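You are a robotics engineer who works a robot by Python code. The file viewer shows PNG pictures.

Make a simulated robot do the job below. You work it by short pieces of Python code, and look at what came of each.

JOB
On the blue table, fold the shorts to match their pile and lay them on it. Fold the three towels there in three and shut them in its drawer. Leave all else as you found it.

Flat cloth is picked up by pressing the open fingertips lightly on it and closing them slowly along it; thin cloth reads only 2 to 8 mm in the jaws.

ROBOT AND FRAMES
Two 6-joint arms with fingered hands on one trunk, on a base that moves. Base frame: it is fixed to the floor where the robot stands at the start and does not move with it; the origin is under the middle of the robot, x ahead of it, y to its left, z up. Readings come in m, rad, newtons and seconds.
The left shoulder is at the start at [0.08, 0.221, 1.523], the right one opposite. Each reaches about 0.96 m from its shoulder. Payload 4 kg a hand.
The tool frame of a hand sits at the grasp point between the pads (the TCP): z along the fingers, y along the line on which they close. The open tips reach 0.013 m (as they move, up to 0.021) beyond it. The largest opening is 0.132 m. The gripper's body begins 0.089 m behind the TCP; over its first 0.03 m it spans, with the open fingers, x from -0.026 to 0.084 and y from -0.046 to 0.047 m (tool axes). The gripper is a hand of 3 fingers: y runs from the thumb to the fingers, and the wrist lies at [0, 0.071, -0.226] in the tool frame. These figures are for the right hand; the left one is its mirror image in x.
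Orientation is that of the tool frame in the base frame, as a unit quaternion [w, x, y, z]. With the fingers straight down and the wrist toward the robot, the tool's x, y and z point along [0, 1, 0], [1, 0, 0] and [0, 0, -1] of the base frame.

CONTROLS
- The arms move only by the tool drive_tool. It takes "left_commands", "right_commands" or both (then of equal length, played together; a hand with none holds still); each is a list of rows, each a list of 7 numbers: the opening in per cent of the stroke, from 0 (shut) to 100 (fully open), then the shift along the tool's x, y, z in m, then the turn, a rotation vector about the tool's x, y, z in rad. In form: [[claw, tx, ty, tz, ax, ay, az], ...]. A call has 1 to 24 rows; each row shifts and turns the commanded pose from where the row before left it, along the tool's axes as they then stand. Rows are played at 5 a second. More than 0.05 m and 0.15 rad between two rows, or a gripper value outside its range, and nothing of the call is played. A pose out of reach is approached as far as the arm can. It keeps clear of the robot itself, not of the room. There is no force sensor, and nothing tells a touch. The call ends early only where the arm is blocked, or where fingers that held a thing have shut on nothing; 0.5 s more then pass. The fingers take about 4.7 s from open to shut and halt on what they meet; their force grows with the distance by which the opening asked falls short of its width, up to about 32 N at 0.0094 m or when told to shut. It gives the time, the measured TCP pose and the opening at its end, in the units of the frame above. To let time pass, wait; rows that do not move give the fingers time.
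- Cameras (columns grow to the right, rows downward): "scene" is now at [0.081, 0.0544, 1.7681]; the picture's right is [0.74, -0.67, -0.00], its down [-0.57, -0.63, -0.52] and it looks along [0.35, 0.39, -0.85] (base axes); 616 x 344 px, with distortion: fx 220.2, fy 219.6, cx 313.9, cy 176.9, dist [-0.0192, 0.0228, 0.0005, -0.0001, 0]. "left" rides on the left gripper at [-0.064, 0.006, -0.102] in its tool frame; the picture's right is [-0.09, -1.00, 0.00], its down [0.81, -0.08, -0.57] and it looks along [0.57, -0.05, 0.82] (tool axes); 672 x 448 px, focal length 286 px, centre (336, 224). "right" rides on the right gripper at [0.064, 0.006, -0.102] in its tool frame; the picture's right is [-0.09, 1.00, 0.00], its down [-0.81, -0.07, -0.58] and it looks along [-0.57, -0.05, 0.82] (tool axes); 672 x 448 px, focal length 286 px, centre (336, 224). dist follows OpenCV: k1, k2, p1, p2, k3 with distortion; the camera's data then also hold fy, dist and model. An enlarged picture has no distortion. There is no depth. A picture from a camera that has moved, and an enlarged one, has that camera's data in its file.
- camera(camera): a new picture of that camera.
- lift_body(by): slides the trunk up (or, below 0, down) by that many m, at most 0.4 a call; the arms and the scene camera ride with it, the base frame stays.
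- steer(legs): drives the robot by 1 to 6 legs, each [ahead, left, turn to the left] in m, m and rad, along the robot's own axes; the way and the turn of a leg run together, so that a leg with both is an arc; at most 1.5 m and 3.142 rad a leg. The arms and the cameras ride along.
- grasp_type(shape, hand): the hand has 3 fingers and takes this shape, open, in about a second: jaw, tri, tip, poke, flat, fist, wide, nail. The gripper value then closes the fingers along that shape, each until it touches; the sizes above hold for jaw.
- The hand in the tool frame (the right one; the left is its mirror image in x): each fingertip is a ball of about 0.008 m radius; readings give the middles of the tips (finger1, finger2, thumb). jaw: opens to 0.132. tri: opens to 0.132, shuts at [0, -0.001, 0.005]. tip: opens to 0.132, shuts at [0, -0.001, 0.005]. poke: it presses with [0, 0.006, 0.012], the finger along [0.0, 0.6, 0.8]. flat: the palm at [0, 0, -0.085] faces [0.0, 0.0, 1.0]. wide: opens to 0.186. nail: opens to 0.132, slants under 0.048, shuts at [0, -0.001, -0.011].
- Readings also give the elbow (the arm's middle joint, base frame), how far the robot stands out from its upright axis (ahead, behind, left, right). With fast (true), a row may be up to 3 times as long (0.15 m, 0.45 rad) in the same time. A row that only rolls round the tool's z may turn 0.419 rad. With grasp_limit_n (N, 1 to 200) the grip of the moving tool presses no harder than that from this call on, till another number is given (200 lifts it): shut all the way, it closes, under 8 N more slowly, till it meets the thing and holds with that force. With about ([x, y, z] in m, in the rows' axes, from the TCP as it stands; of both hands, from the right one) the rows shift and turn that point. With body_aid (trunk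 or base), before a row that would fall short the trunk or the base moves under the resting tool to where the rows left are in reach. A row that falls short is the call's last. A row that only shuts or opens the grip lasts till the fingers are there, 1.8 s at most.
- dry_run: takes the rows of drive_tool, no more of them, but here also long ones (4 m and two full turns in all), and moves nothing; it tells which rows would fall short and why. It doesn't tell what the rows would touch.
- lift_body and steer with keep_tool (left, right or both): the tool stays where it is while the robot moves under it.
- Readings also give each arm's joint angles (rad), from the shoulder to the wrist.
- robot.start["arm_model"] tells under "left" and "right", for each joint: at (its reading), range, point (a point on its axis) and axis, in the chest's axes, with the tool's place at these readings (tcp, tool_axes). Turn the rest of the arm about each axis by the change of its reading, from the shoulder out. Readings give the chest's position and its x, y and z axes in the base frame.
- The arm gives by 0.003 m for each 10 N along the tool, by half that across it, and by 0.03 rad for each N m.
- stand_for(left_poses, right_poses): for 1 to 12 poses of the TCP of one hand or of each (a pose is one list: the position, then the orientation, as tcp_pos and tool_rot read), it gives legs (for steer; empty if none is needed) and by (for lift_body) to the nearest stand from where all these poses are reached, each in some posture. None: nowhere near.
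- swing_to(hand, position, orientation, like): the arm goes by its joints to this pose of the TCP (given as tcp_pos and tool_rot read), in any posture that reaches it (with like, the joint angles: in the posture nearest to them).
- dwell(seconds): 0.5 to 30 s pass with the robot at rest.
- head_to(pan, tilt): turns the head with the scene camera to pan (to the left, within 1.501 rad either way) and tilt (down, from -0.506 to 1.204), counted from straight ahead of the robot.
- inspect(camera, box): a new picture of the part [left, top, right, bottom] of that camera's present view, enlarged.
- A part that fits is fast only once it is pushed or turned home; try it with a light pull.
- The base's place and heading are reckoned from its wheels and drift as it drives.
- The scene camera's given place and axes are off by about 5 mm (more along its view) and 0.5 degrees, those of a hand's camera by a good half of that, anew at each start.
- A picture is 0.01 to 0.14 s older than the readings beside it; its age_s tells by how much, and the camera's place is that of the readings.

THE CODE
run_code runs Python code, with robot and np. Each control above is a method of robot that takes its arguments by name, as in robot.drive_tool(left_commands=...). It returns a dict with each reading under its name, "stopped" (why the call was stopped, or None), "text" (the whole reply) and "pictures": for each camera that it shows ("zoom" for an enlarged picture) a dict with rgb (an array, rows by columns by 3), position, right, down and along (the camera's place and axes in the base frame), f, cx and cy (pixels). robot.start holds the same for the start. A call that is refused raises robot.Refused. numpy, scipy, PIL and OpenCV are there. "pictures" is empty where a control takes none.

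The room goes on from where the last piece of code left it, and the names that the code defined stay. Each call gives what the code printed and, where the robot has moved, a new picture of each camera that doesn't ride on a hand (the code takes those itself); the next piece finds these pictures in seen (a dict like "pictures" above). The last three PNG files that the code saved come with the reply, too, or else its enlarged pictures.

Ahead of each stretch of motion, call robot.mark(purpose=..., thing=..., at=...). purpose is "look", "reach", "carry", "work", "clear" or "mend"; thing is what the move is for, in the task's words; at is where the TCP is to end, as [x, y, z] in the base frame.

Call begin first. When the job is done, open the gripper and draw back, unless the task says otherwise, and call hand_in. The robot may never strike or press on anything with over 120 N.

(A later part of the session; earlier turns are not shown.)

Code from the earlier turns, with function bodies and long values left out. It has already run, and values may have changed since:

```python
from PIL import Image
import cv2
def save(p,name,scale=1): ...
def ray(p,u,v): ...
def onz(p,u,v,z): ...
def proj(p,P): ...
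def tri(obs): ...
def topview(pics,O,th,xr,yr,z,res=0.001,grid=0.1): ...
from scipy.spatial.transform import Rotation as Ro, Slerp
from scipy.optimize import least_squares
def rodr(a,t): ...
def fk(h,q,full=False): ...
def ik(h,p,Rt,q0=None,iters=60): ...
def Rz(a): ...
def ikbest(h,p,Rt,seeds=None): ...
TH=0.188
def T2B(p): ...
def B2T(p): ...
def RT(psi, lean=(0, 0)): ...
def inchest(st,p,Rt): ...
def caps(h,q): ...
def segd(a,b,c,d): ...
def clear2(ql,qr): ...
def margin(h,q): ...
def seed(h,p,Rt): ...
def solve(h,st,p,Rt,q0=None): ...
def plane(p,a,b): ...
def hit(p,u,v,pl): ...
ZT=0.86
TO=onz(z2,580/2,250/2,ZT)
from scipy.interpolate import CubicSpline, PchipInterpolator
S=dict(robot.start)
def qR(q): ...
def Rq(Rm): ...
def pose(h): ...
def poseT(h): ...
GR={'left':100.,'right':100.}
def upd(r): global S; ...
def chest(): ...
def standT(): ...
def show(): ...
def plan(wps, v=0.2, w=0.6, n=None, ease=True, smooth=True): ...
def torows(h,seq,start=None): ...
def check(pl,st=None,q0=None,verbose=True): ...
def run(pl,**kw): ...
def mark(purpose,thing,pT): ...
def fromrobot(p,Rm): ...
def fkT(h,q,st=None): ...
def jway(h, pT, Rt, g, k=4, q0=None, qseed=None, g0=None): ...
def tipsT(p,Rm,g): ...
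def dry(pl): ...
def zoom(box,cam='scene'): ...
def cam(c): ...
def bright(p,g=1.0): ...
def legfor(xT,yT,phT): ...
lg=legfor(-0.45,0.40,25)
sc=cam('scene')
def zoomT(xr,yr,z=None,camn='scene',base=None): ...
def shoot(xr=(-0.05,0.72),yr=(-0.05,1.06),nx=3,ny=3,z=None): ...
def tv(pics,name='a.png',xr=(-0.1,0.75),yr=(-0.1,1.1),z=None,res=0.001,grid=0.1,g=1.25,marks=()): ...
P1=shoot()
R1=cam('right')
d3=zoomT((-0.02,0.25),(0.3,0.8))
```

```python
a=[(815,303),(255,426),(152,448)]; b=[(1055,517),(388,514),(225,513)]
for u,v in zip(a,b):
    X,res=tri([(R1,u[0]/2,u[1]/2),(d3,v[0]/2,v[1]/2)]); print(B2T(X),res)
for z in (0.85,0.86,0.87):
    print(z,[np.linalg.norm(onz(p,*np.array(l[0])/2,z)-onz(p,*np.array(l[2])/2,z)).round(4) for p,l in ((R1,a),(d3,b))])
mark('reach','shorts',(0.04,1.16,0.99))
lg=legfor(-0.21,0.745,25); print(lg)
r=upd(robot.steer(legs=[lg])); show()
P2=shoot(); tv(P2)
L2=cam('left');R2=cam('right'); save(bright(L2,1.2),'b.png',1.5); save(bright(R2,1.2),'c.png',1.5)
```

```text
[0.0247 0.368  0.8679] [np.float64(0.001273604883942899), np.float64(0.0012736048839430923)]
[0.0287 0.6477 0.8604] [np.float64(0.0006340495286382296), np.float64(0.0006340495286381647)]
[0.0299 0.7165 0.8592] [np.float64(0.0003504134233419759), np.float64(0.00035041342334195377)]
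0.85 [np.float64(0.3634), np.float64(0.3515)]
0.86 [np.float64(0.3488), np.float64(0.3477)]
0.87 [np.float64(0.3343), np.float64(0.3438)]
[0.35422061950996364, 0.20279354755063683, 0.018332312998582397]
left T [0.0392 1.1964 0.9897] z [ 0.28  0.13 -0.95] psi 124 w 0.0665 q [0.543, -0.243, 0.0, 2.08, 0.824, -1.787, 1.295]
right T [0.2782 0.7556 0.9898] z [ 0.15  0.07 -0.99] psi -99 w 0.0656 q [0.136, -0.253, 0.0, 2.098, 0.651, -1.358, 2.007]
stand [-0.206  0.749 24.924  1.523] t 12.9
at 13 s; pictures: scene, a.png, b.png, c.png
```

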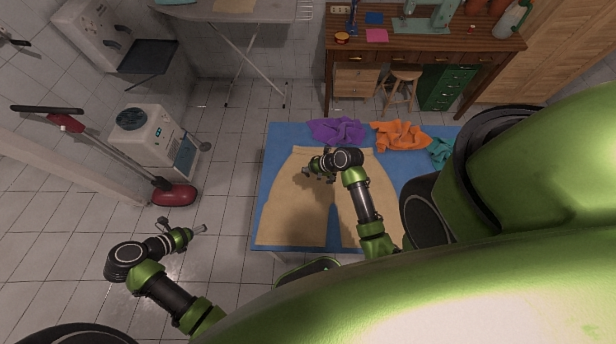

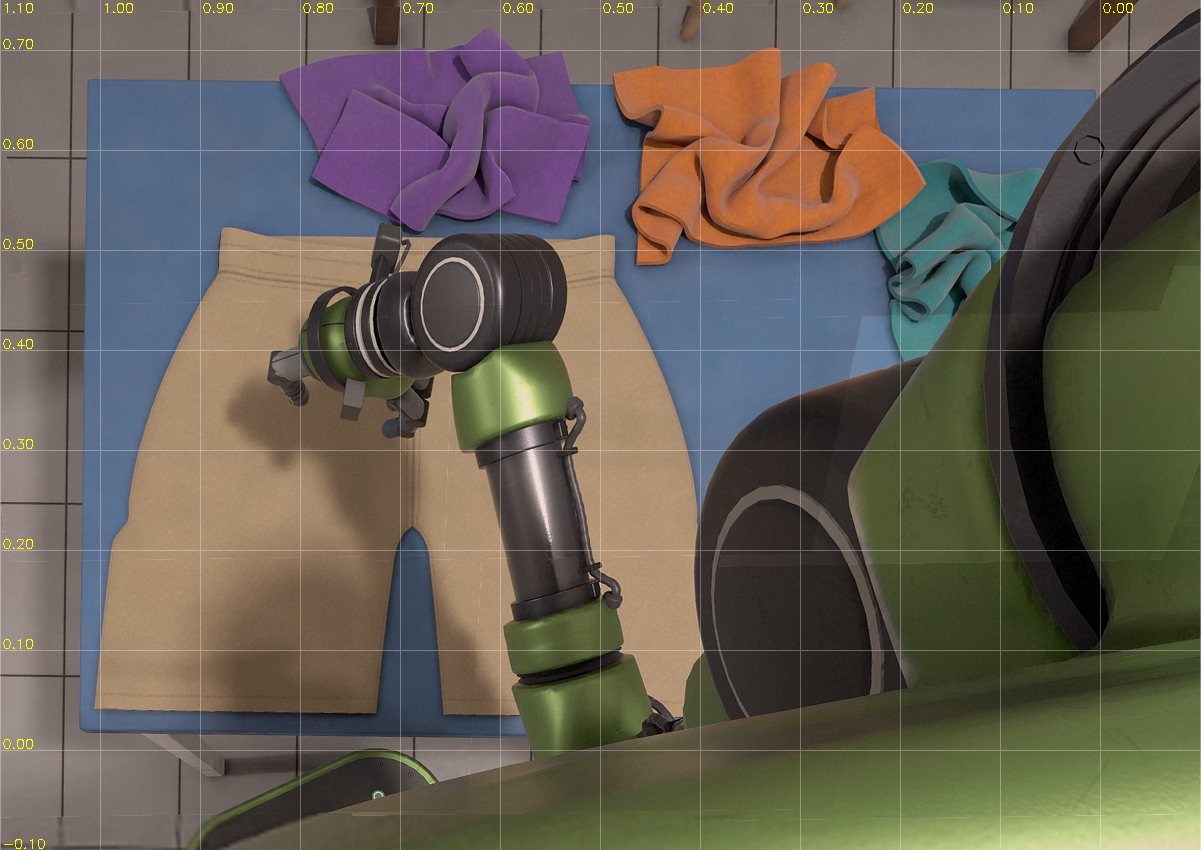

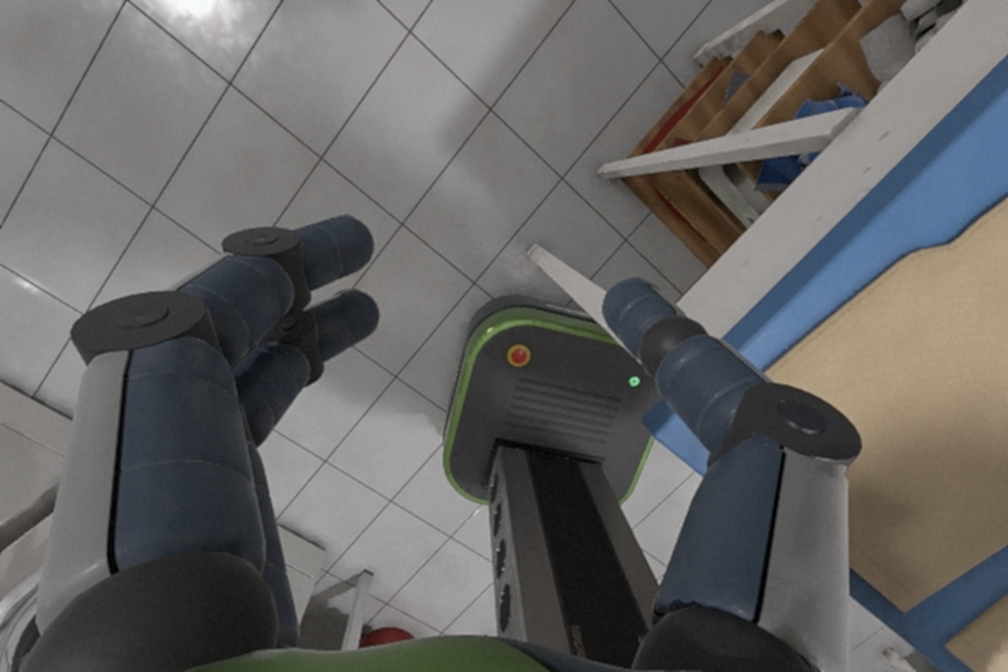

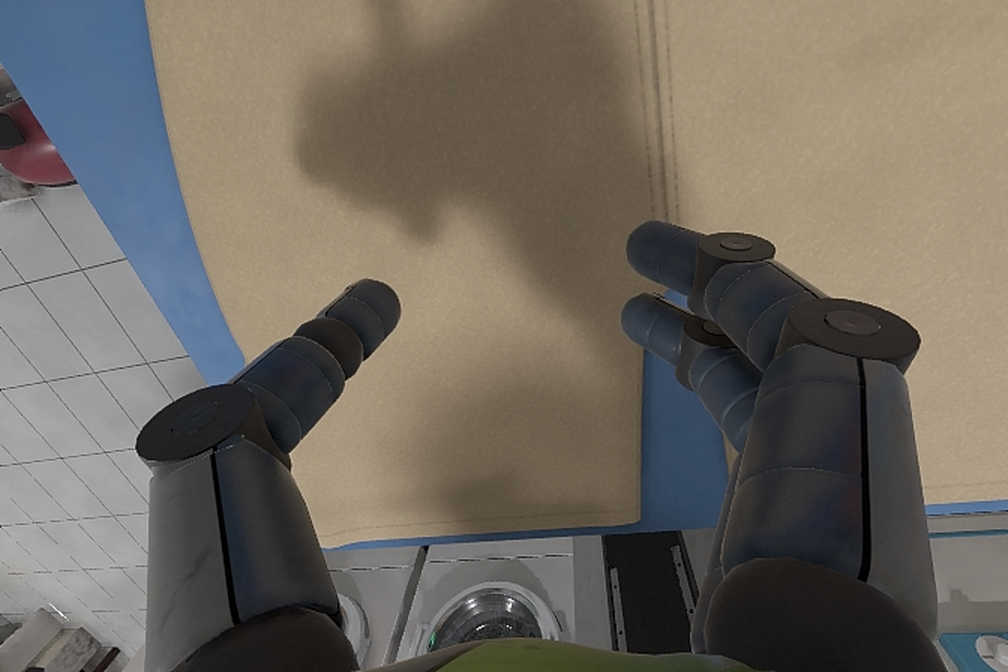

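```python
ZT=0.856
def bluemask(im):
    f=im.astype(float); return (f[...,2]-f[...,0])/(f.sum(-1)+30)
def edgepts(pics,TD,TW,win=0.035):
    res=0.001; xr=(-0.06,0.72); yr=(-0.06,1.08)
    im=topview(pics,TO,TH,xr,yr,ZT,res,0); B=cv2.GaussianBlur(bluemask(im),(0,0),1.0); f=im.astype(float)
    isblue=(B>0.10)&(f[...,2]>f[...,1]*1.15)&(f[...,1]>f[...,0]*1.1)
    floor=(np.abs(B)<0.05)&(f.sum(-1)>60)&(f[...,1]<f[...,0]*1.06)
    out=[]; n=int(win/res)
    def scan(bl,fl):
        # going outward: last blue followed by neutral
        idx=np.where(bl[:-1]&~bl[1:])[0]
        for i in idx[::-1]:
            if i>=6 and i+8<len(bl) and bl[i-6:i].all() and fl[i+4:i+8].all(): return i+1.0
    for x in np.arange(0.02,0.64,0.01):
        r_=int(round((xr[1]-x)/res))
        c=int(round((yr[1]-TW)/res)); cs=np.arange(c+n,c-n,-1); k=scan(isblue[r_,cs],floor[r_,cs])
        if k is not None: out.append(('L',x,yr[1]-(cs[0]-k)*res))
        c=int(round((yr[1]-0)/res)); cs=np.arange(c-n,c+n); k=scan(isblue[r_,cs],floor[r_,cs])
        if k is not None: out.append(('R',x,yr[1]-(cs[0]+k)*res))
    for y in np.arange(0.02,0.99,0.01):
        c=int(round((yr[1]-y)/res)); r_=int(round((xr[1]-TD)/res)); rs=np.arange(r_+n,r_-n,-1); k=scan(isblue[rs,c],floor[rs,c])
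        if k is not None: out.append(('F',xr[1]-(rs[0]-k)*res,y))
    return out
TD,TW=0.656,1.012
def register(pics,apply=True,win=0.035):
    global TO,TH
    E=edgepts(pics,TD,TW,win)
    def f(a):
        o=[]
        for k,x,y in E:
            p=Rz(-a[2])@np.array([x-a[0],y-a[1],0]); o.append(p[1]-TW if k=='L' else p[1] if k=='R' else p[0]-TD)
        return np.r_[o,1e-3*a]
    s=least_squares(f,np.zeros(3),loss='cauchy',f_scale=0.002); e=f(s.x)[:-3]
    print('register',s.x,{k:(sum(1 for q in E if q[0]==k),round(float(np.median([v for v,q in zip(e,E) if q[0]==k] or [0])),4)) for k in 'LRF'},'mad %.4f'%np.median(np.abs(e)))
    if apply:
        TO=T2B((s.x[0],s.x[1],0)); TH=TH+s.x[2]
register(P1,apply=False); register(P2)
def tanmask(im):
    f=im.astype(float); return (f[...,0]>f[...,2]*1.25)&(f[...,0]>f[...,1]*1.08)&(f[...,0]<f[...,1]*1.45)&(f[...,0]>90)
im=topview(P2,TO,TH,(-0.1,0.75),(-0.1,1.1),0.86,0.001,0); M=tanmask(im)
for x in (0.03,0.05,0.07,0.1,0.2,0.25,0.35,0.42,0.44,0.46,0.48,0.5):
    row=M[int(round((0.75-x)/0.001))]; d=np.diff(np.r_[0,cv2.morphologyEx(row.astype(np.uint8)[None],cv2.MORPH_OPEN,np.ones((1,9),np.uint8))[0].astype(int),0])
    print(x,[(round(1.1-a*0.001,3),round(1.1-b*0.001,3)) for a,b in zip(np.where(d==1)[0],np.where(d==-1)[0])])
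tv(P2,xr=(-0.05,0.7),yr=(0.35,1.08),z=0.86,res=0.0008,grid=0.05)
show()
```

```text
register [ 0.0032  0.0021 -0.007 ] {'L': (35, -0.0002), 'R': (6, 0.002), 'F': (17, -0.0)} mad 0.0003
register [ 0.0079  0.0093 -0.0106] {'L': (14, 0.0), 'R': (0, 0.0), 'F': (23, 0.0001)} mad 0.0002
0.03 [(np.float64(0.996), np.float64(0.859)), (np.float64(0.605), np.float64(0.574)), (np.float64(0.425), np.float64(0.408))]
0.05 [(np.float64(0.994), np.float64(0.867)), (np.float64(0.609), np.float64(0.579)), (np.float64(0.446), np.float64(0.405))]
0.07 [(np.float64(0.992), np.float64(0.87)), (np.float64(0.774), np.float64(0.748)), (np.float64(0.747), np.float64(0.738)), (np.float64(0.645), np.float64(0.636)), (np.float64(0.616), np.float64(0.58)), (np.float64(0.453), np.float64(0.399))]
0.1 [(np.float64(0.99), np.float64(0.847)), (np.float64(0.845), np.float64(0.828)), (np.float64(0.827), np.float64(0.803)), (np.float64(0.79), np.float64(0.765)), (np.float64(0.746), np.float64(0.732)), (np.float64(0.651), np.float64(0.587)), (np.float64(0.469), np.float64(0.39))]
0.2 [(np.float64(0.974), np.float64(0.726)), (np.float64(0.671), np.float64(0.59)), (np.float64(0.504), np.float64(0.396))]
0.25 [(np.float64(0.961), np.float64(0.757)), (np.float64(0.679), np.float64(0.602)), (np.float64(0.515), np.float64(0.399))]
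0.35 [(np.float64(0.933), np.float64(0.822)), (np.float64(0.789), np.float64(0.779)), (np.float64(0.662), np.float64(0.643)), (np.float64(0.523), np.float64(0.427))]
0.42 [(np.float64(0.9), np.float64(0.786)), (np.float64(0.531), np.float64(0.459))]
0.44 [(np.float64(0.889), np.float64(0.774)), (np.float64(0.76), np.float64(0.746)), (np.float64(0.528), np.float64(0.47))]
0.46 [(np.float64(0.877), np.float64(0.724)), (np.float64(0.53), np.float64(0.481))]
0.48 [(np.float64(0.876), np.float64(0.724)), (np.float64(0.689), np.float64(0.669)), (np.float64(0.537), np.float64(0.481))]
0.5 [(np.float64(0.874), np.float64(0.84)), (np.float64(0.506), np.float64(0.482))]
left T [0.0188 1.1874 0.9897] z [ 0.27  0.13 -0.95] psi 125 w 0.0665 q [0.543, -0.243, 0.0, 2.08, 0.824, -1.787, 1.295]
right T [0.2625 0.7491 0.9898] z [ 0.15  0.07 -0.99] psi -99 w 0.0656 q [0.136, -0.253, 0.0, 2.098, 0.651, -1.358, 2.007]
stand [-0.221  0.738 25.528  1.523] t 12.9
at 13 s; pictures: a.png
```

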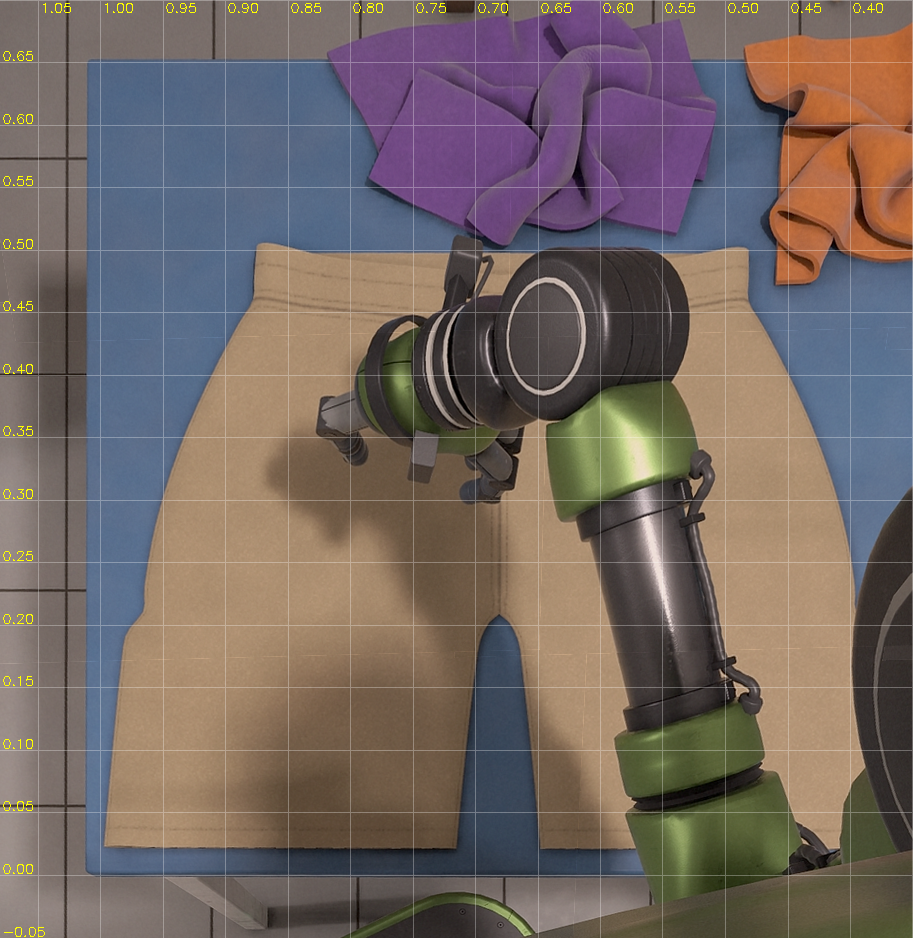

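```python
st0=standT(); yc=0.681
gL=np.array([0.065,0.952,0.866]); gR=np.array([0.465,0.838,0.866])
ql,e1=solve('left',st0,gL,RT(95)); qr,e2=solve('right',st0,gR,RT(-100)); print(ql,e1,qr,e2)
for (yl,zl,yr_,zr) in ((0.681,1.10,0.681,0.99),(0.74,1.07,0.71,0.98),(0.78,1.05,0.73,0.97)):
  for lean in ((-20,0),(-20,25),(-35,20),(0,30),(-35,-10)):
    out=[]
    for b in (0,0.1,0.2,0.3,0.4):
        s2=(st0[0],st0[1]-b,st0[2],st0[3])
        a,e1=solve('left',s2,(0.065,yl,zl),RT(95,lean),ql); c,e2=solve('right',s2,(0.465,yr_,zr),RT(-100,(-10,-15)),qr)
        out.append('%.2f/%.2f/%.2f'%(clear2(a,c),margin('left',a),margin('right',c)) if max(e1,e2)<1e-3 else 'x%d%d'%(e1>1e-3,e2>1e-3))
    print(yl,lean,out)
```

```text
[-0.2725 -0.1811  0.      1.6979  0.6969 -1.5857  1.4713] 8.84352090528025e-07 [ 0.0746  0.5453  0.      0.7454  0.7041 -1.0104  1.8161] 4.259461614654081e-05
0.681 (-20, 0) ['0.01/0.32/0.55', '0.08/0.17/0.72', '0.15/0.11/0.89', '0.20/0.11/0.78', 'x10']
0.681 (-20, 25) ['0.04/0.31/0.55', '0.11/0.24/0.72', '0.17/0.26/0.89', 'x10', 'x10']
0.681 (-35, 20) ['0.04/0.27/0.55', '0.11/0.18/0.72', '0.17/0.18/0.89', '0.21/0.11/0.78', 'x10']
0.681 (0, 30) ['0.04/0.45/0.55', '0.11/0.38/0.72', '0.16/0.10/0.89', 'x10', 'x10']
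0.681 (-35, -10) ['0.00/0.34/0.55', '0.07/0.16/0.72', '0.14/0.06/0.89', '0.19/0.05/0.78', '0.23/0.15/0.38']
0.74 (-20, 0) ['0.06/0.28/0.62', '0.13/0.19/0.79', '0.19/0.18/0.91', '0.23/0.03/0.65', 'x10']
0.74 (-20, 25) ['0.10/0.33/0.62', '0.16/0.31/0.79', '0.21/0.12/0.91', 'x10', 'x10']
0.74 (-35, 20) ['0.10/0.29/0.62', '0.16/0.25/0.79', '0.21/0.28/0.91', 'x10', 'x10']
0.74 (0, 30) ['0.10/0.48/0.62', '0.16/0.24/0.79', 'x10', 'x10', 'x10']
0.74 (-35, -10) ['0.05/0.29/0.62', '0.12/0.16/0.79', '0.19/0.12/0.91', '0.23/0.17/0.65', '0.26/0.09/0.04']
0.78 (-20, 0) ['0.10/0.28/0.67', '0.17/0.22/0.84', '0.22/0.22/0.84', 'x10', 'x11']
0.78 (-20, 25) ['0.14/0.36/0.67', '0.19/0.34/0.84', '0.24/0.03/0.84', 'x10', 'x11']
0.78 (-35, 20) ['0.13/0.32/0.67', '0.19/0.32/0.84', '0.24/0.16/0.84', 'x10', 'x11']
0.78 (0, 30) ['0.14/0.44/0.67', '0.19/0.14/0.84', 'x10', 'x10', 'x11']
0.78 (-35, -10) ['0.09/0.28/0.67', '0.16/0.18/0.84', '0.22/0.18/0.84', '0.26/0.26/0.54', 'x01']
at 13 s; pictures: none, as the robot has not moved
```

```python
rs=[]
for x1 in (-0.24,-0.2,-0.16):
  for ph in (0,10,25):
    for y1 in (0.42,0.46,0.5,0.54):
        s2=(x1,y1,ph,st0[3]); best=None
        for lean in ((-20,0),(-20,20),(-35,10)):
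            a,e1=solve('left',s2,(0.065,0.70,1.09),RT(95,lean),ql); c,e2=solve('right',s2,(0.465,0.69,0.985),RT(-100,(-15,-15)),qr)
            if max(e1,e2)<1e-3:
                m=min(margin('left',a),margin('right',c))
                if best is None or m>best[0]: best=(m,lean,a,c)
        if best is None: continue
        o=[]
        for ll in ((-10,-20),(-20,0)):
            a,e1=solve('left',s2,(0.065,0.43,0.885),RT(90,ll),best[2]); c,e2=solve('right',s2,(0.465,0.545,0.885),RT(-100,(-15,-25)),best[3])
            o.append('%.2f/%.2f/%.2f'%(clear2(a,c),margin('left',a),margin('right',c)) if max(e1,e2)<1e-3 else 'x')
        print(s2[:3],'apex %.2f'%best[0],best[1],o)
```

```text
(-0.24, 0.5, 0) apex -0.03 (-35, 10) ['x', 'x']
(-0.24, 0.54, 0) apex 0.10 (-20, 20) ['x', 'x']
(-0.24, 0.46, 10) apex 0.13 (-35, 10) ['0.09/0.64/-0.01', '0.12/0.76/-0.01']
(-0.24, 0.5, 10) apex 0.10 (-35, 10) ['0.06/0.57/0.15', '0.10/0.80/0.15']
(-0.24, 0.54, 10) apex 0.16 (-20, 20) ['0.04/0.51/0.23', '0.09/0.70/0.23']
(-0.24, 0.42, 25) apex 0.14 (-35, 10) ['0.05/0.75/0.50', '0.10/0.81/0.50']
(-0.24, 0.46, 25) apex 0.23 (-35, 10) ['0.02/0.67/0.55', '0.08/0.78/0.55']
(-0.24, 0.5, 25) apex 0.19 (-35, 10) ['0.00/0.60/0.59', '0.06/0.69/0.59']
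(-0.24, 0.54, 25) apex 0.28 (-20, 20) ['-0.01/0.54/0.61', '0.05/0.61/0.61']
(-0.2, 0.54, 0) apex 0.02 (-20, 20) ['0.04/0.33/0.23', '0.09/0.40/0.23']
(-0.2, 0.46, 10) apex 0.01 (-35, 10) ['0.05/0.54/0.44', '0.10/0.70/0.44']
(-0.2, 0.5, 10) apex 0.05 (-35, 10) ['0.03/0.47/0.50', '0.08/0.65/0.50']
(-0.2, 0.54, 10) apex 0.09 (-20, 20) ['0.01/0.41/0.54', '0.06/0.55/0.54']
(-0.2, 0.42, 25) apex 0.05 (-35, 10) ['0.04/0.68/0.71', '0.09/0.74/0.71']
(-0.2, 0.46, 25) apex 0.16 (-35, 10) ['0.02/0.60/0.75', '0.07/0.69/0.75']
(-0.2, 0.5, 25) apex 0.12 (-35, 10) ['-0.01/0.53/0.78', '0.05/0.60/0.78']
(-0.2, 0.54, 25) apex 0.20 (-20, 20) ['-0.03/0.47/0.80', '0.03/0.52/0.80']
(-0.16, 0.5, 10) apex 0.01 (-35, 10) ['0.02/0.36/0.71', '0.07/0.46/0.71']
(-0.16, 0.54, 10) apex 0.04 (-20, 20) ['-0.01/0.31/0.74', '0.05/0.37/0.74']
(-0.16, 0.46, 25) apex 0.09 (-35, 10) ['0.02/0.51/0.91', '0.07/0.59/0.91']
(-0.16, 0.5, 25) apex 0.07 (-35, 10) ['-0.01/0.45/0.91', '0.05/0.49/0.91']
(-0.16, 0.54, 25) apex 0.13 (-20, 20) ['-0.04/0.39/0.81', '0.03/0.42/0.81']
at 13 s; pictures: none, as the robot has not moved
```

```python
def go(wps,v=0.2,w=0.6,force=False,n=None,ease=True,smooth=True,minclear=0.02,**kw):
    pl=plan(wps,v,w,n,ease,smooth); ok,_,cl=check(pl); d=dry(pl)
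    if 'every row is in reach' not in d: print(d)
    if force or ('every row is in reach' in d and cl>minclear):
        return run(pl,**kw)
    print('NOT RUN'); return None
up=lambda p,dz:np.array(p,float)+[0,0,dz]
mark('reach','shorts',gL)
r=go({'left':[((0.05,1.02,0.945),RT(105,(-6,0)),42),(up(gL,0.028),RT(95),40)],
      'right':[((0.41,0.815,0.945),RT(-100,(-3,0)),42),(up(gR,0.028),RT(-100),40)]})
show()
L3=cam('left');R3=cam('right'); save(bright(L3,1.2),'b.png',2); save(bright(R3,1.2),'c.png',2)
```

```text
rows 9 margins {'left': np.float64(0.21), 'right': np.float64(0.53)} clear 0.243 maxdq 0.20 bad [] qend {'left': array([-0.27, -0.19,  0.  ,  1.79,  0.7 , -1.65,  1.52]), 'right': array([ 0.07,  0.5 ,  0.  ,  0.9 ,  0.66, -1.1 ,  1.9 ])}
left err [ 0.0001 -0.0024  0.0004] rot 0.003 w 0.0527
right err [ 0.     -0.0022  0.0012] rot 0.004 w 0.0532
left T [0.0651 0.9496 0.8944] z [ 0.  0. -1.] psi 95 w 0.0527 q [-0.288, -0.199, 0.0, 1.803, 0.695, -1.641, 1.538]
right T [0.465  0.8358 0.8952] z [ 0. -0. -1.] psi -100 w 0.0532 q [0.08, 0.485, 0.0, 0.942, 0.66, -1.119, 1.904]
stand [-0.222  0.737 25.528  1.523] t 16.2
at 16 s; pictures: scene, b.png, c.png
```

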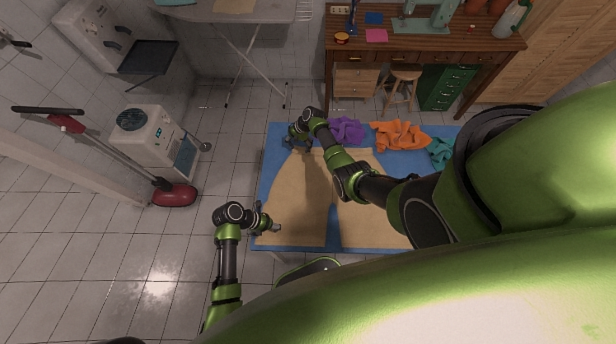

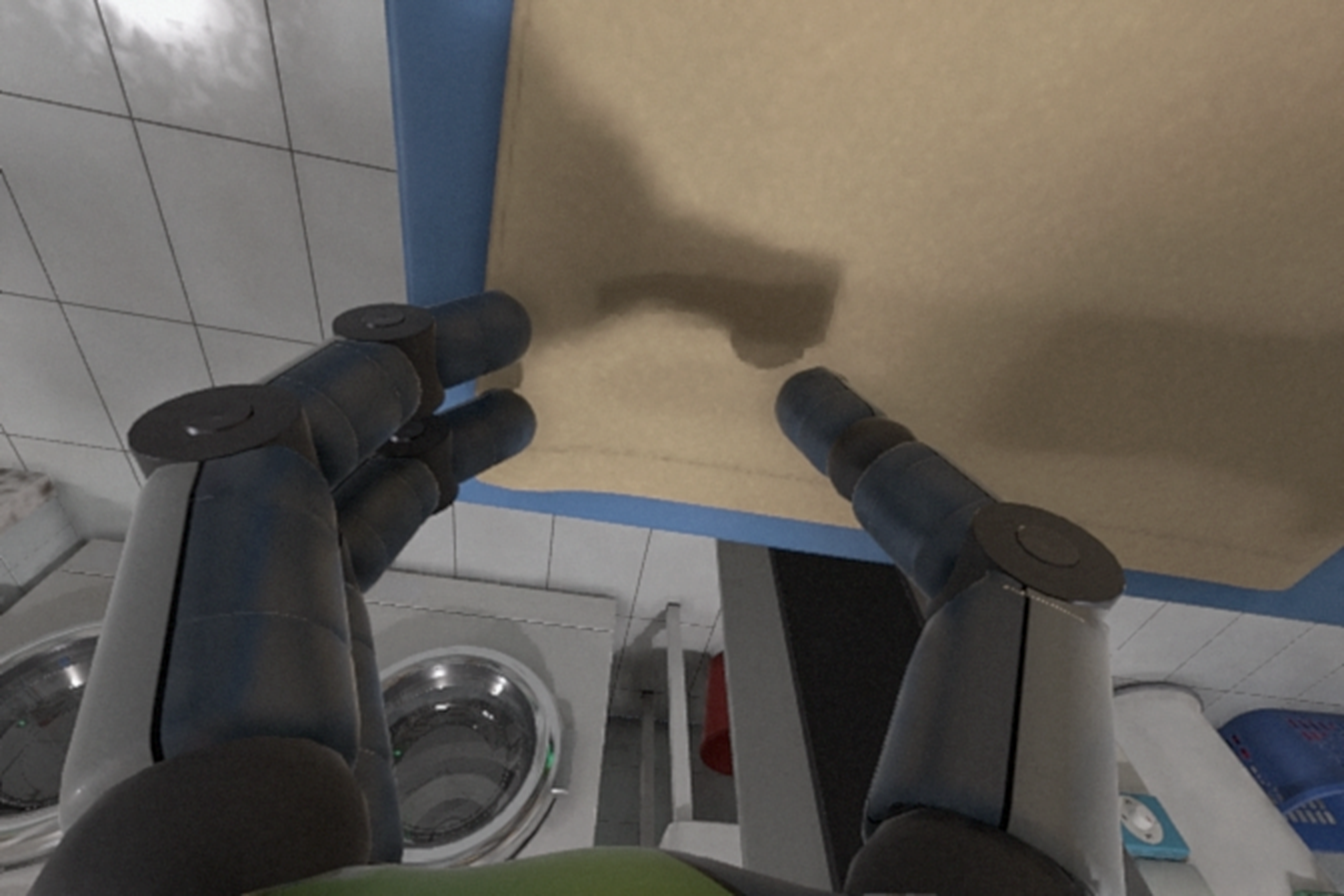

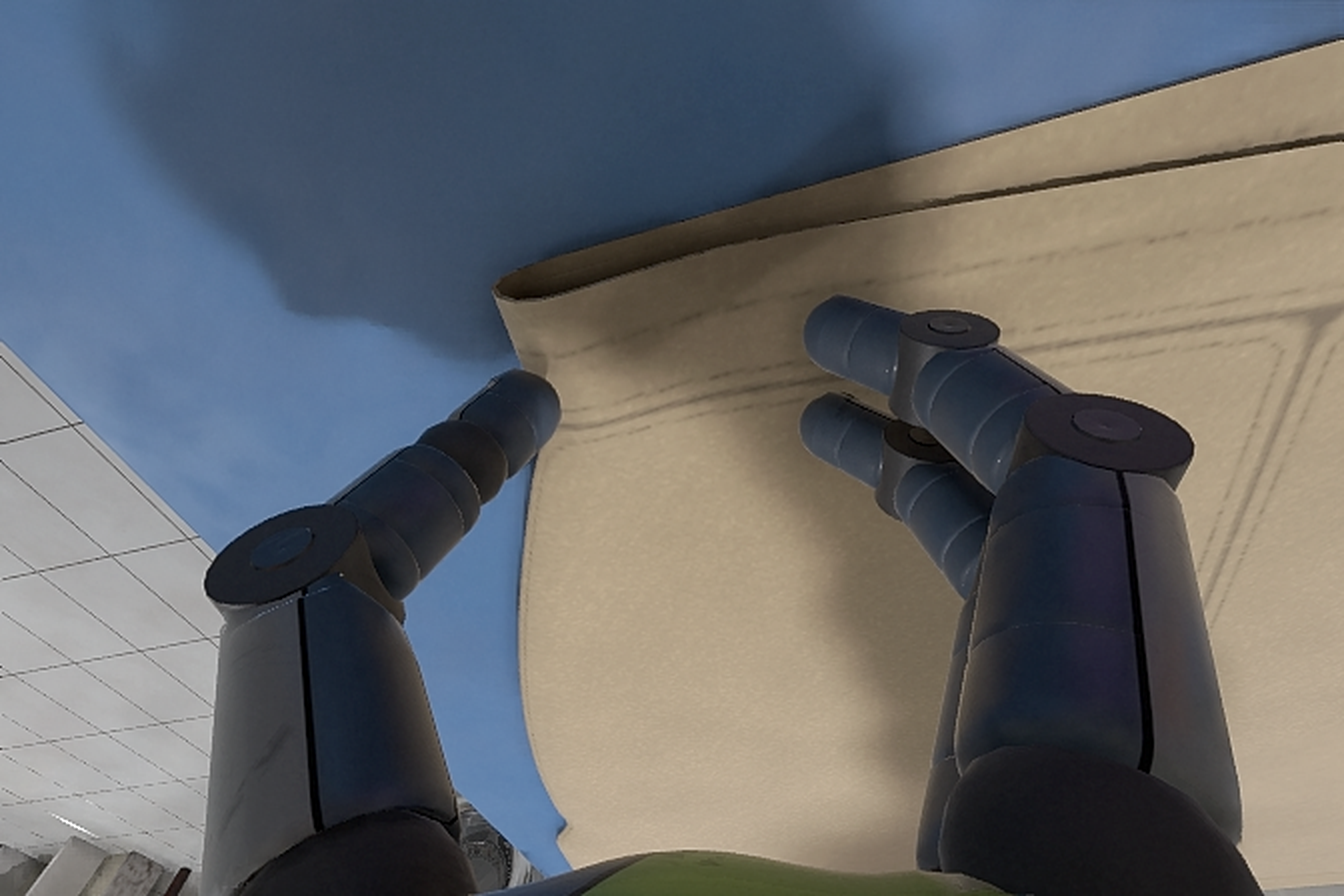

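```python
for z in (0.850,0.855,0.860,0.865):
    print(z,'inner hem',B2T(onz(L3,1295/2,588/2,z))[:2],'outer',B2T(onz(L3,468/2,480/2,z))[:2],'tabL',B2T(onz(L3,386/2,10/2,z))[:2],'tabF',B2T(onz(L3,700/2,537/2,z))[:2],
      '| seam',B2T(onz(R3,1318/2,313/2,z))[:2],'corner',B2T(onz(R3,495/2,292/2,z))[:2],'tabL',B2T(onz(R3,100/2,445/2,z))[:2])
tv([L3],'a.png',xr=(-0.05,0.2),yr=(0.68,1.05),z=0.858,res=0.0004,grid=0.05)
tv([R3],'b.png',xr=(0.3,0.6),yr=(0.62,1.05),z=0.858,res=0.0004,grid=0.05)
```

```text
0.85 inner hem [0.0069 0.6994] outer [0.0038 1.0052] tabL [0.1251 1.0189] tabF [-0.0075  0.9256] | seam [0.4255 0.6651] corner [0.4894 0.8773] tabL [0.4768 1.0179]
0.855 inner hem [0.011  0.7083] outer [0.0081 1.0037] tabL [0.1253 1.0169] tabF [-0.0029  0.9268] | seam [0.429  0.6703] corner [0.4907 0.8753] tabL [0.4785 1.0112]
0.86 inner hem [0.0152 0.7172] outer [0.0124 1.0022] tabL [0.1254 1.0149] tabF [0.0018 0.928 ] | seam [0.4325 0.6755] corner [0.492  0.8733] tabL [0.4802 1.0044]
0.865 inner hem [0.0194 0.7261] outer [0.0167 1.0007] tabL [0.1256 1.0129] tabF [0.0065 0.9292] | seam [0.4359 0.6807] corner [0.4933 0.8713] tabL [0.482  0.9977]
at 16 s; pictures: a.png, b.png
```

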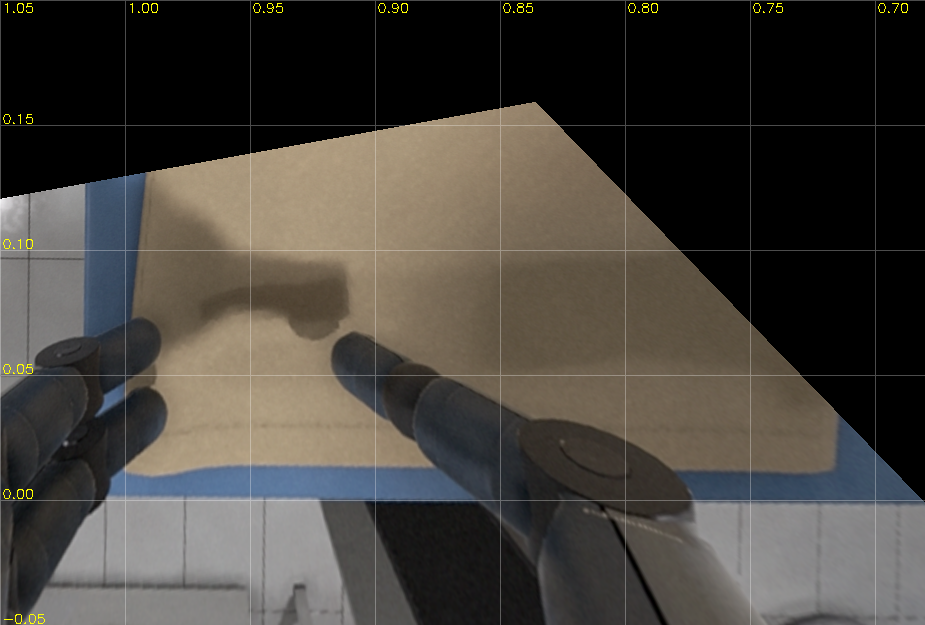

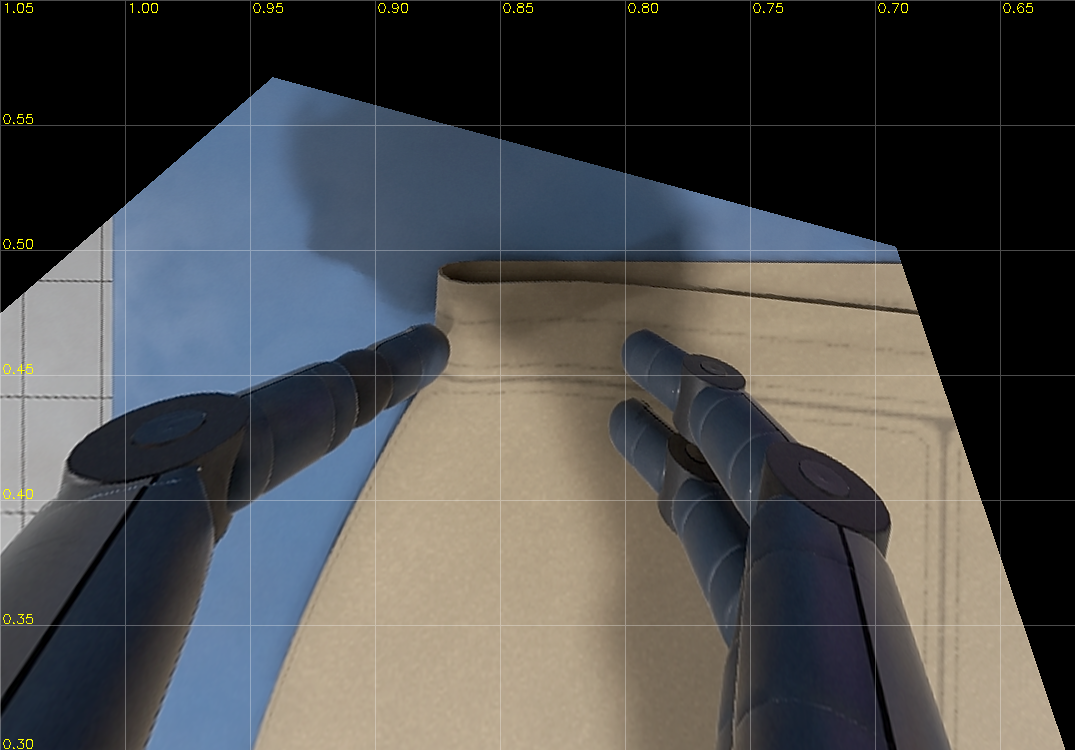

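```python
gL=np.array([0.060,0.957,0.867]); gR=np.array([0.460,0.836,0.867])
mark('reach','shorts',gL)
r=go({'left':[(gL,RT(95),40)],'right':[(gR,RT(-100),40)]},v=0.05)
show(); print(S['left_fingertips'],S['right_fingertips'])
L4=cam('left');R4=cam('right'); save(bright(L4,1.2),'b.png',2); save(bright(R4,1.2),'c.png',2)
```

```text
rows 5 margins {'left': np.float64(0.37), 'right': np.float64(0.44)} clear 0.243 maxdq 0.04 bad [] qend {'left': array([-0.25, -0.19,  0.  ,  1.71,  0.7 , -1.6 ,  1.46]), 'right': array([ 0.07,  0.52,  0.  ,  0.79,  0.7 , -1.03,  1.83])}
left err [ 0.0019 -0.0007  0.0079] rot 0.011 w 0.0541
right err [ 0.0025 -0.      0.0086] rot 0.011 w 0.0542
left T [0.0619 0.9563 0.8749] z [ 0.01 -0.   -1.  ] psi 95 w 0.0541 q [-0.257, -0.195, 0.0, 1.737, 0.7, -1.607, 1.47]
right T [0.4625 0.836  0.8756] z [ 0.   -0.01 -1.  ] psi -100 w 0.0542 q [0.073, 0.511, 0.0, 0.834, 0.675, -1.045, 1.861]
stand [-0.222  0.737 25.528  1.523] t 17.8
[[-0.0116, 0.0342, 0.0043], [0.0124, 0.0342, 0.0042], [-0.0001, -0.0375, 0.0042]] [[0.0121, 0.0345, 0.005], [-0.0111, 0.0349, 0.004], [0.0001, -0.0351, 0.0038]]
at 18 s; pictures: scene, b.png, c.png
```

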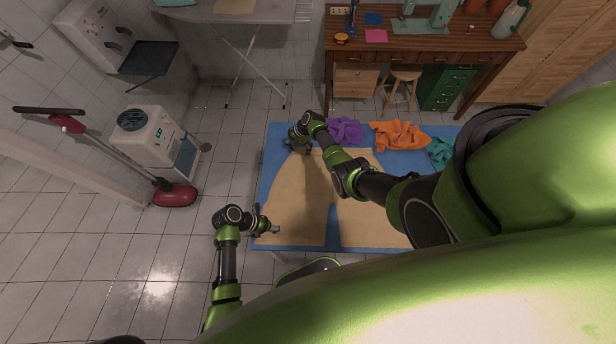

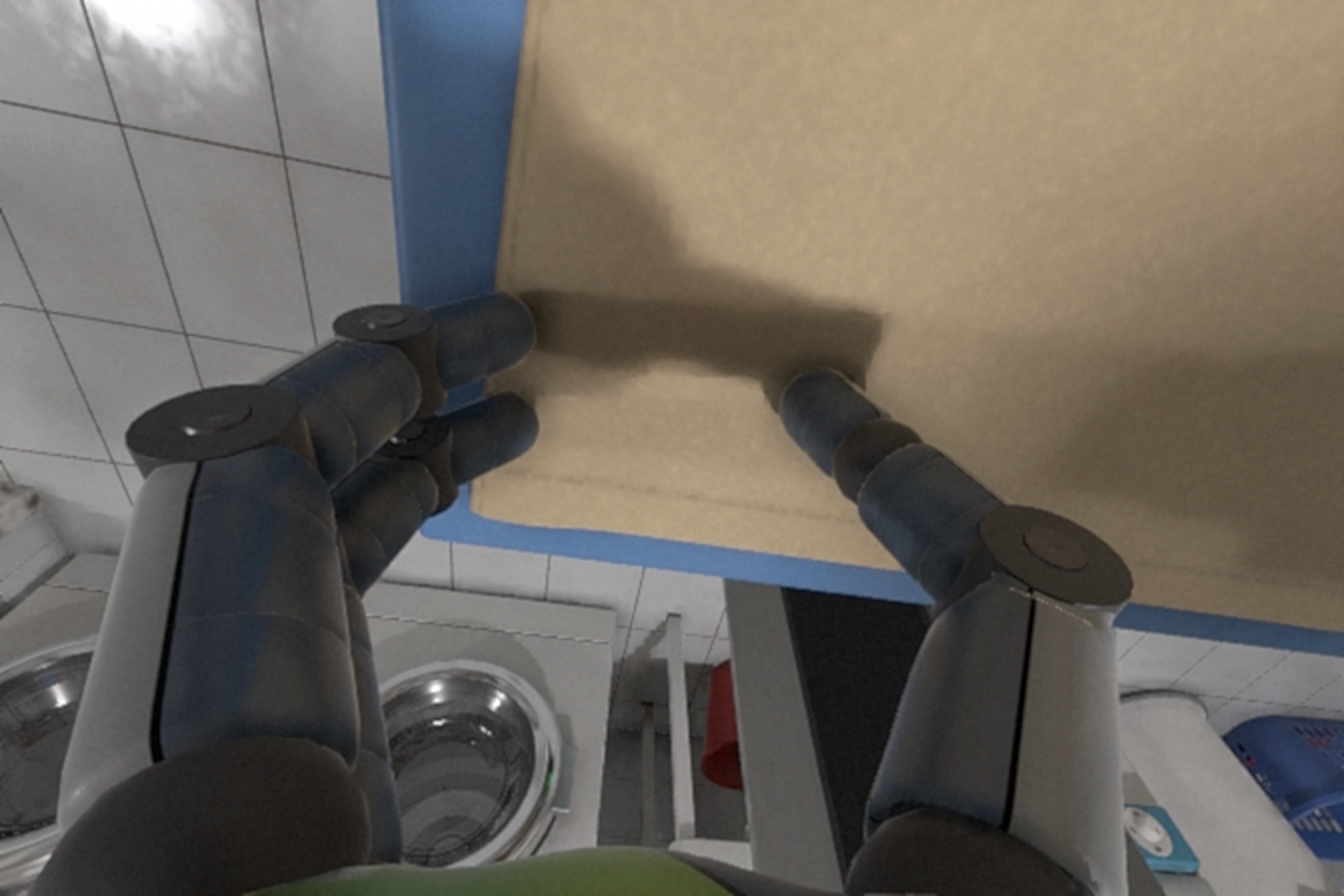

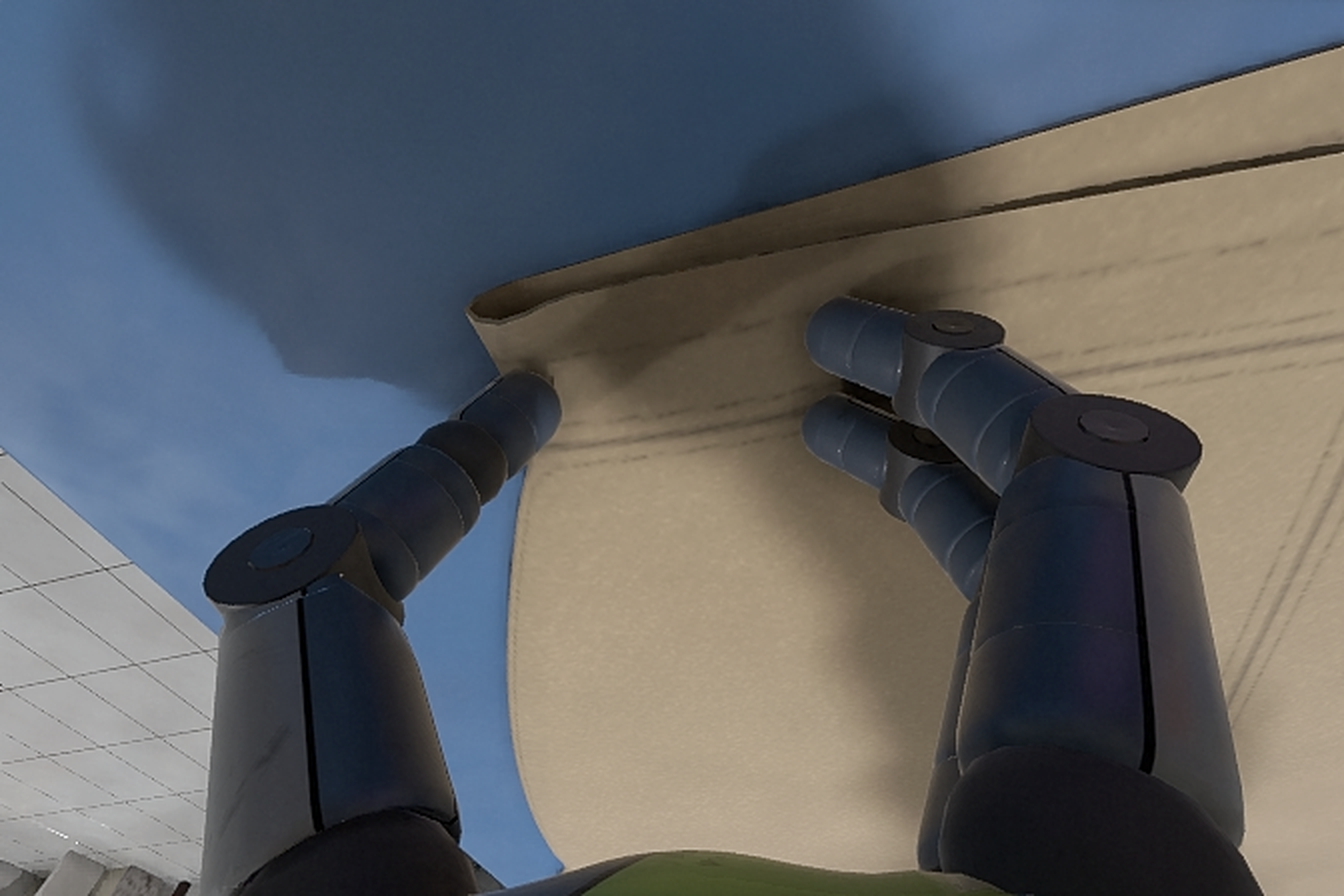

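```python
r=robot.dry_run(left_commands=[[40,0,0,0,0,0,0]],right_commands=[[40,0,0,0,0,0,0]]); print(r['text']); print([k for k in r])
for h in ('left','right'):
    p,Rm=pose(h); print(h,[ (p+Rm@np.array(t)).round(4) for t in S[h+'_fingertips']])
```

```text
every row is in reach
left fingertips at the last pose, as now bent (base frame): [[0.45, 1.28, 0.862], [0.427, 1.273, 0.863], [0.457, 1.208, 0.863]]
right fingertips at the last pose, as now bent (base frame): [[0.875, 1.16, 0.862], [0.851, 1.16, 0.862], [0.863, 1.23, 0.863]]
['stopped', 'text', 'every row is in reach', 'left fingertips at the last pose, as now bent (base frame)', 'right fingertips at the last pose, as now bent (base frame)', 'pictures']
left [array([0.4519, 1.2792, 0.8705]), array([0.4287, 1.273 , 0.8704]), array([0.4594, 1.207 , 0.8709])]
right [array([0.8771, 1.1609, 0.8709]), array([0.8539, 1.1606, 0.8717]), array([0.8654, 1.2306, 0.8716])]
at 18 s; pictures: scene
```

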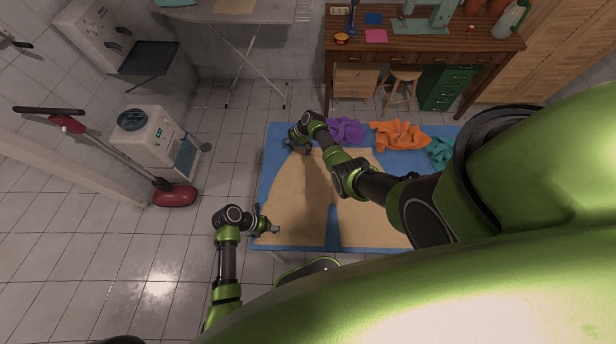

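```python
CMDR={'left':Rz(TH)@RT(95),'right':Rz(TH)@RT(-100)}
def cmdposes():
    r=robot.dry_run(left_commands=[[GR['left'],0,0,0,0,0,0]],right_commands=[[GR['right'],0,0,0,0,0,0]]); out={}
    for h in ('left','right'):
        p,Rm=pose(h); Rc=CMDR.get(h)
        if Rc is None or Ro.from_matrix(Rm.T@Rc).magnitude()>0.05: Rc=Rm
        tips=np.array(r[h+' fingertips at the last pose, as now bent (base frame)'],float)
        pc=tips.mean(0)-Rc@np.array(S[h+'_fingertips']).mean(0)
        out[h]=(B2T(pc),Rz(-TH)@Rc)
    return out
CP={}
def refresh(): CP.update(cmdposes())
_plan_src=None
def plan(wps,v=0.2,w=0.6,n=None,ease=True,smooth=True):
    refresh()
    hs=list(wps); P={};Rr={};G={}
    for h in hs:
        p0,R0=CP[h]; ps=[p0];Rs=[R0];gs=[GR[h]]
        for (p,Rm,g) in wps[h]:
            ps.append(ps[-1] if p is None else np.array(p,float)); Rs.append(Rs[-1] if Rm is None else Rm); gs.append(gs[-1] if g is None else g)
        P[h]=np.array(ps);Rr[h]=Ro.from_matrix(np.array(Rs));G[h]=np.array(gs,float)
    K=len(P[hs[0]]); d=np.zeros(K-1)
    for h in hs:
        d=np.maximum(d,np.linalg.norm(np.diff(P[h],axis=0),axis=1)/v)
        d=np.maximum(d,(Rr[h][:-1].inv()*Rr[h][1:]).magnitude()/w)
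        d=np.maximum(d,np.abs(np.diff(G[h]))/21.)
    d=np.maximum(d,0.1); tk=np.r_[0,np.cumsum(d)]
    N=n or max(1,int(np.ceil(tk[-1]/0.2))+(2 if ease else 0))
    while True:
        sp=np.ones(N)
        if ease and N>=4: sp[0]=0.4; sp[1]=0.8; sp[-1]=0.35; sp[-2]=0.75
        ts=np.cumsum(sp)/sp.sum()*tk[-1]; out={}; ok=True
        for h in hs:
            pp=(PchipInterpolator(tk,P[h])(ts) if smooth and K>2 else np.array([np.interp(ts,tk,P[h][:,i]) for i in range(3)]).T)
            RR=Slerp(tk,Rr[h])(np.clip(ts,0,tk[-1])); gg=np.interp(ts,tk,G[h])
            out[h]=[(pp[i],RR[i].as_matrix(),gg[i]) for i in range(N)]
            a=np.array(torows(h,out[h]))
            if np.linalg.norm(a[:,1:4],axis=1).max()>0.049 or np.linalg.norm(a[:,4:7],axis=1).max()>0.147: ok=False
        if ok: return out
        N+=1
def torows(h,seq,start=None):
    p,Rm=start or CP[h]; rows=[]
    for (p2,R2,g) in seq:
        rows.append([float(np.clip(g,0,100))]+list(map(float,Rm.T@(p2-p)))+list(map(float,Ro.from_matrix(Rm.T@R2).as_rotvec())))
        p,Rm=p2,R2
    return rows
def run(pl,**kw):
    N=len(next(iter(pl.values()))); k=int(np.ceil(N/24)); cuts=np.linspace(0,N,k+1).round().astype(int)
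    for a,b in zip(cuts[:-1],cuts[1:]):
        args={h+'_commands':torows(h,pl[h][a:b]) for h in pl}
        r=upd(robot.drive_tool(**args,**kw))
        for h in pl:
            GR[h]=float(pl[h][b-1][2]); CP[h]=pl[h][b-1][:2]; CMDR[h]=Rz(TH)@pl[h][b-1][1]
        if r.get('stopped'):
            print(r['text'][:600]); CMDR.clear(); break
    for h in pl:
        p,Rm=poseT(h); print(h,'err',(p-pl[h][-1][0]).round(4),'rot %.3f'%Ro.from_matrix(Rm.T@pl[h][-1][1]).magnitude(),'w',S[h+'_width'])
    return r
def cat(*pls): return {h:sum((p[h] for p in pls),[]) for h in pls[0]}
def hands(na='b.png',nb='c.png',s=1.5):
    global Lc,Rc
    Lc=cam('left');Rc=cam('right'); save(bright(Lc,1.2),na,s); save(bright(Rc,1.2),nb,s)
refresh(); print(CP)
mark('reach','shorts',up(gL,0.005))
pl={h:[(up(CP[h][0],0.005),CP[h][1],g) for g in [40,36,32,28,24,20,16,12,8,4,0,0,0]] for h in ('left','right')}
run(pl); show(); print(S['left_fingertips'],S['right_fingertips']); hands(s=2)
```

```text
{'left': (array([0.0601, 0.9572, 0.8669]), array([[-0.9962, -0.0872,  0.    ],
       [-0.0872,  0.9962,  0.    ],
       [ 0.    ,  0.    , -1.    ]])), 'right': (array([0.4599, 0.8357, 0.8666]), array([[ 0.9848, -0.1736,  0.    ],
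       [-0.1736, -0.9848,  0.    ],
       [ 0.    ,  0.    , -1.    ]]))}
left err [0.0001 0.0001 0.0014] rot 0.002 w 0.0113
right err [ 0.0007 -0.0001  0.0024] rot 0.009 w 0.0158
left T [0.0602 0.9573 0.8733] z [ 0.  0. -1.] psi 95 w 0.0113 q [-0.26, -0.201, 0.0, 1.742, 0.693, -1.609, 1.475]
right T [0.4606 0.8356 0.874 ] z [ 0. -0. -1.] psi -101 w 0.0158 q [0.077, 0.496, 0.0, 0.859, 0.679, -1.054, 1.866]
stand [-0.222  0.737 25.528  1.523] t 23.1
[[-0.0117, 0.0083, 0.0031], [0.0114, 0.0079, 0.0037], [-0.0006, -0.005, -0.0005]] [[0.0122, 0.0098, 0.0021], [-0.0114, 0.0098, 0.0016], [0.0, -0.0085, -0.0008]]
at 23 s; pictures: scene, b.png, c.png
```

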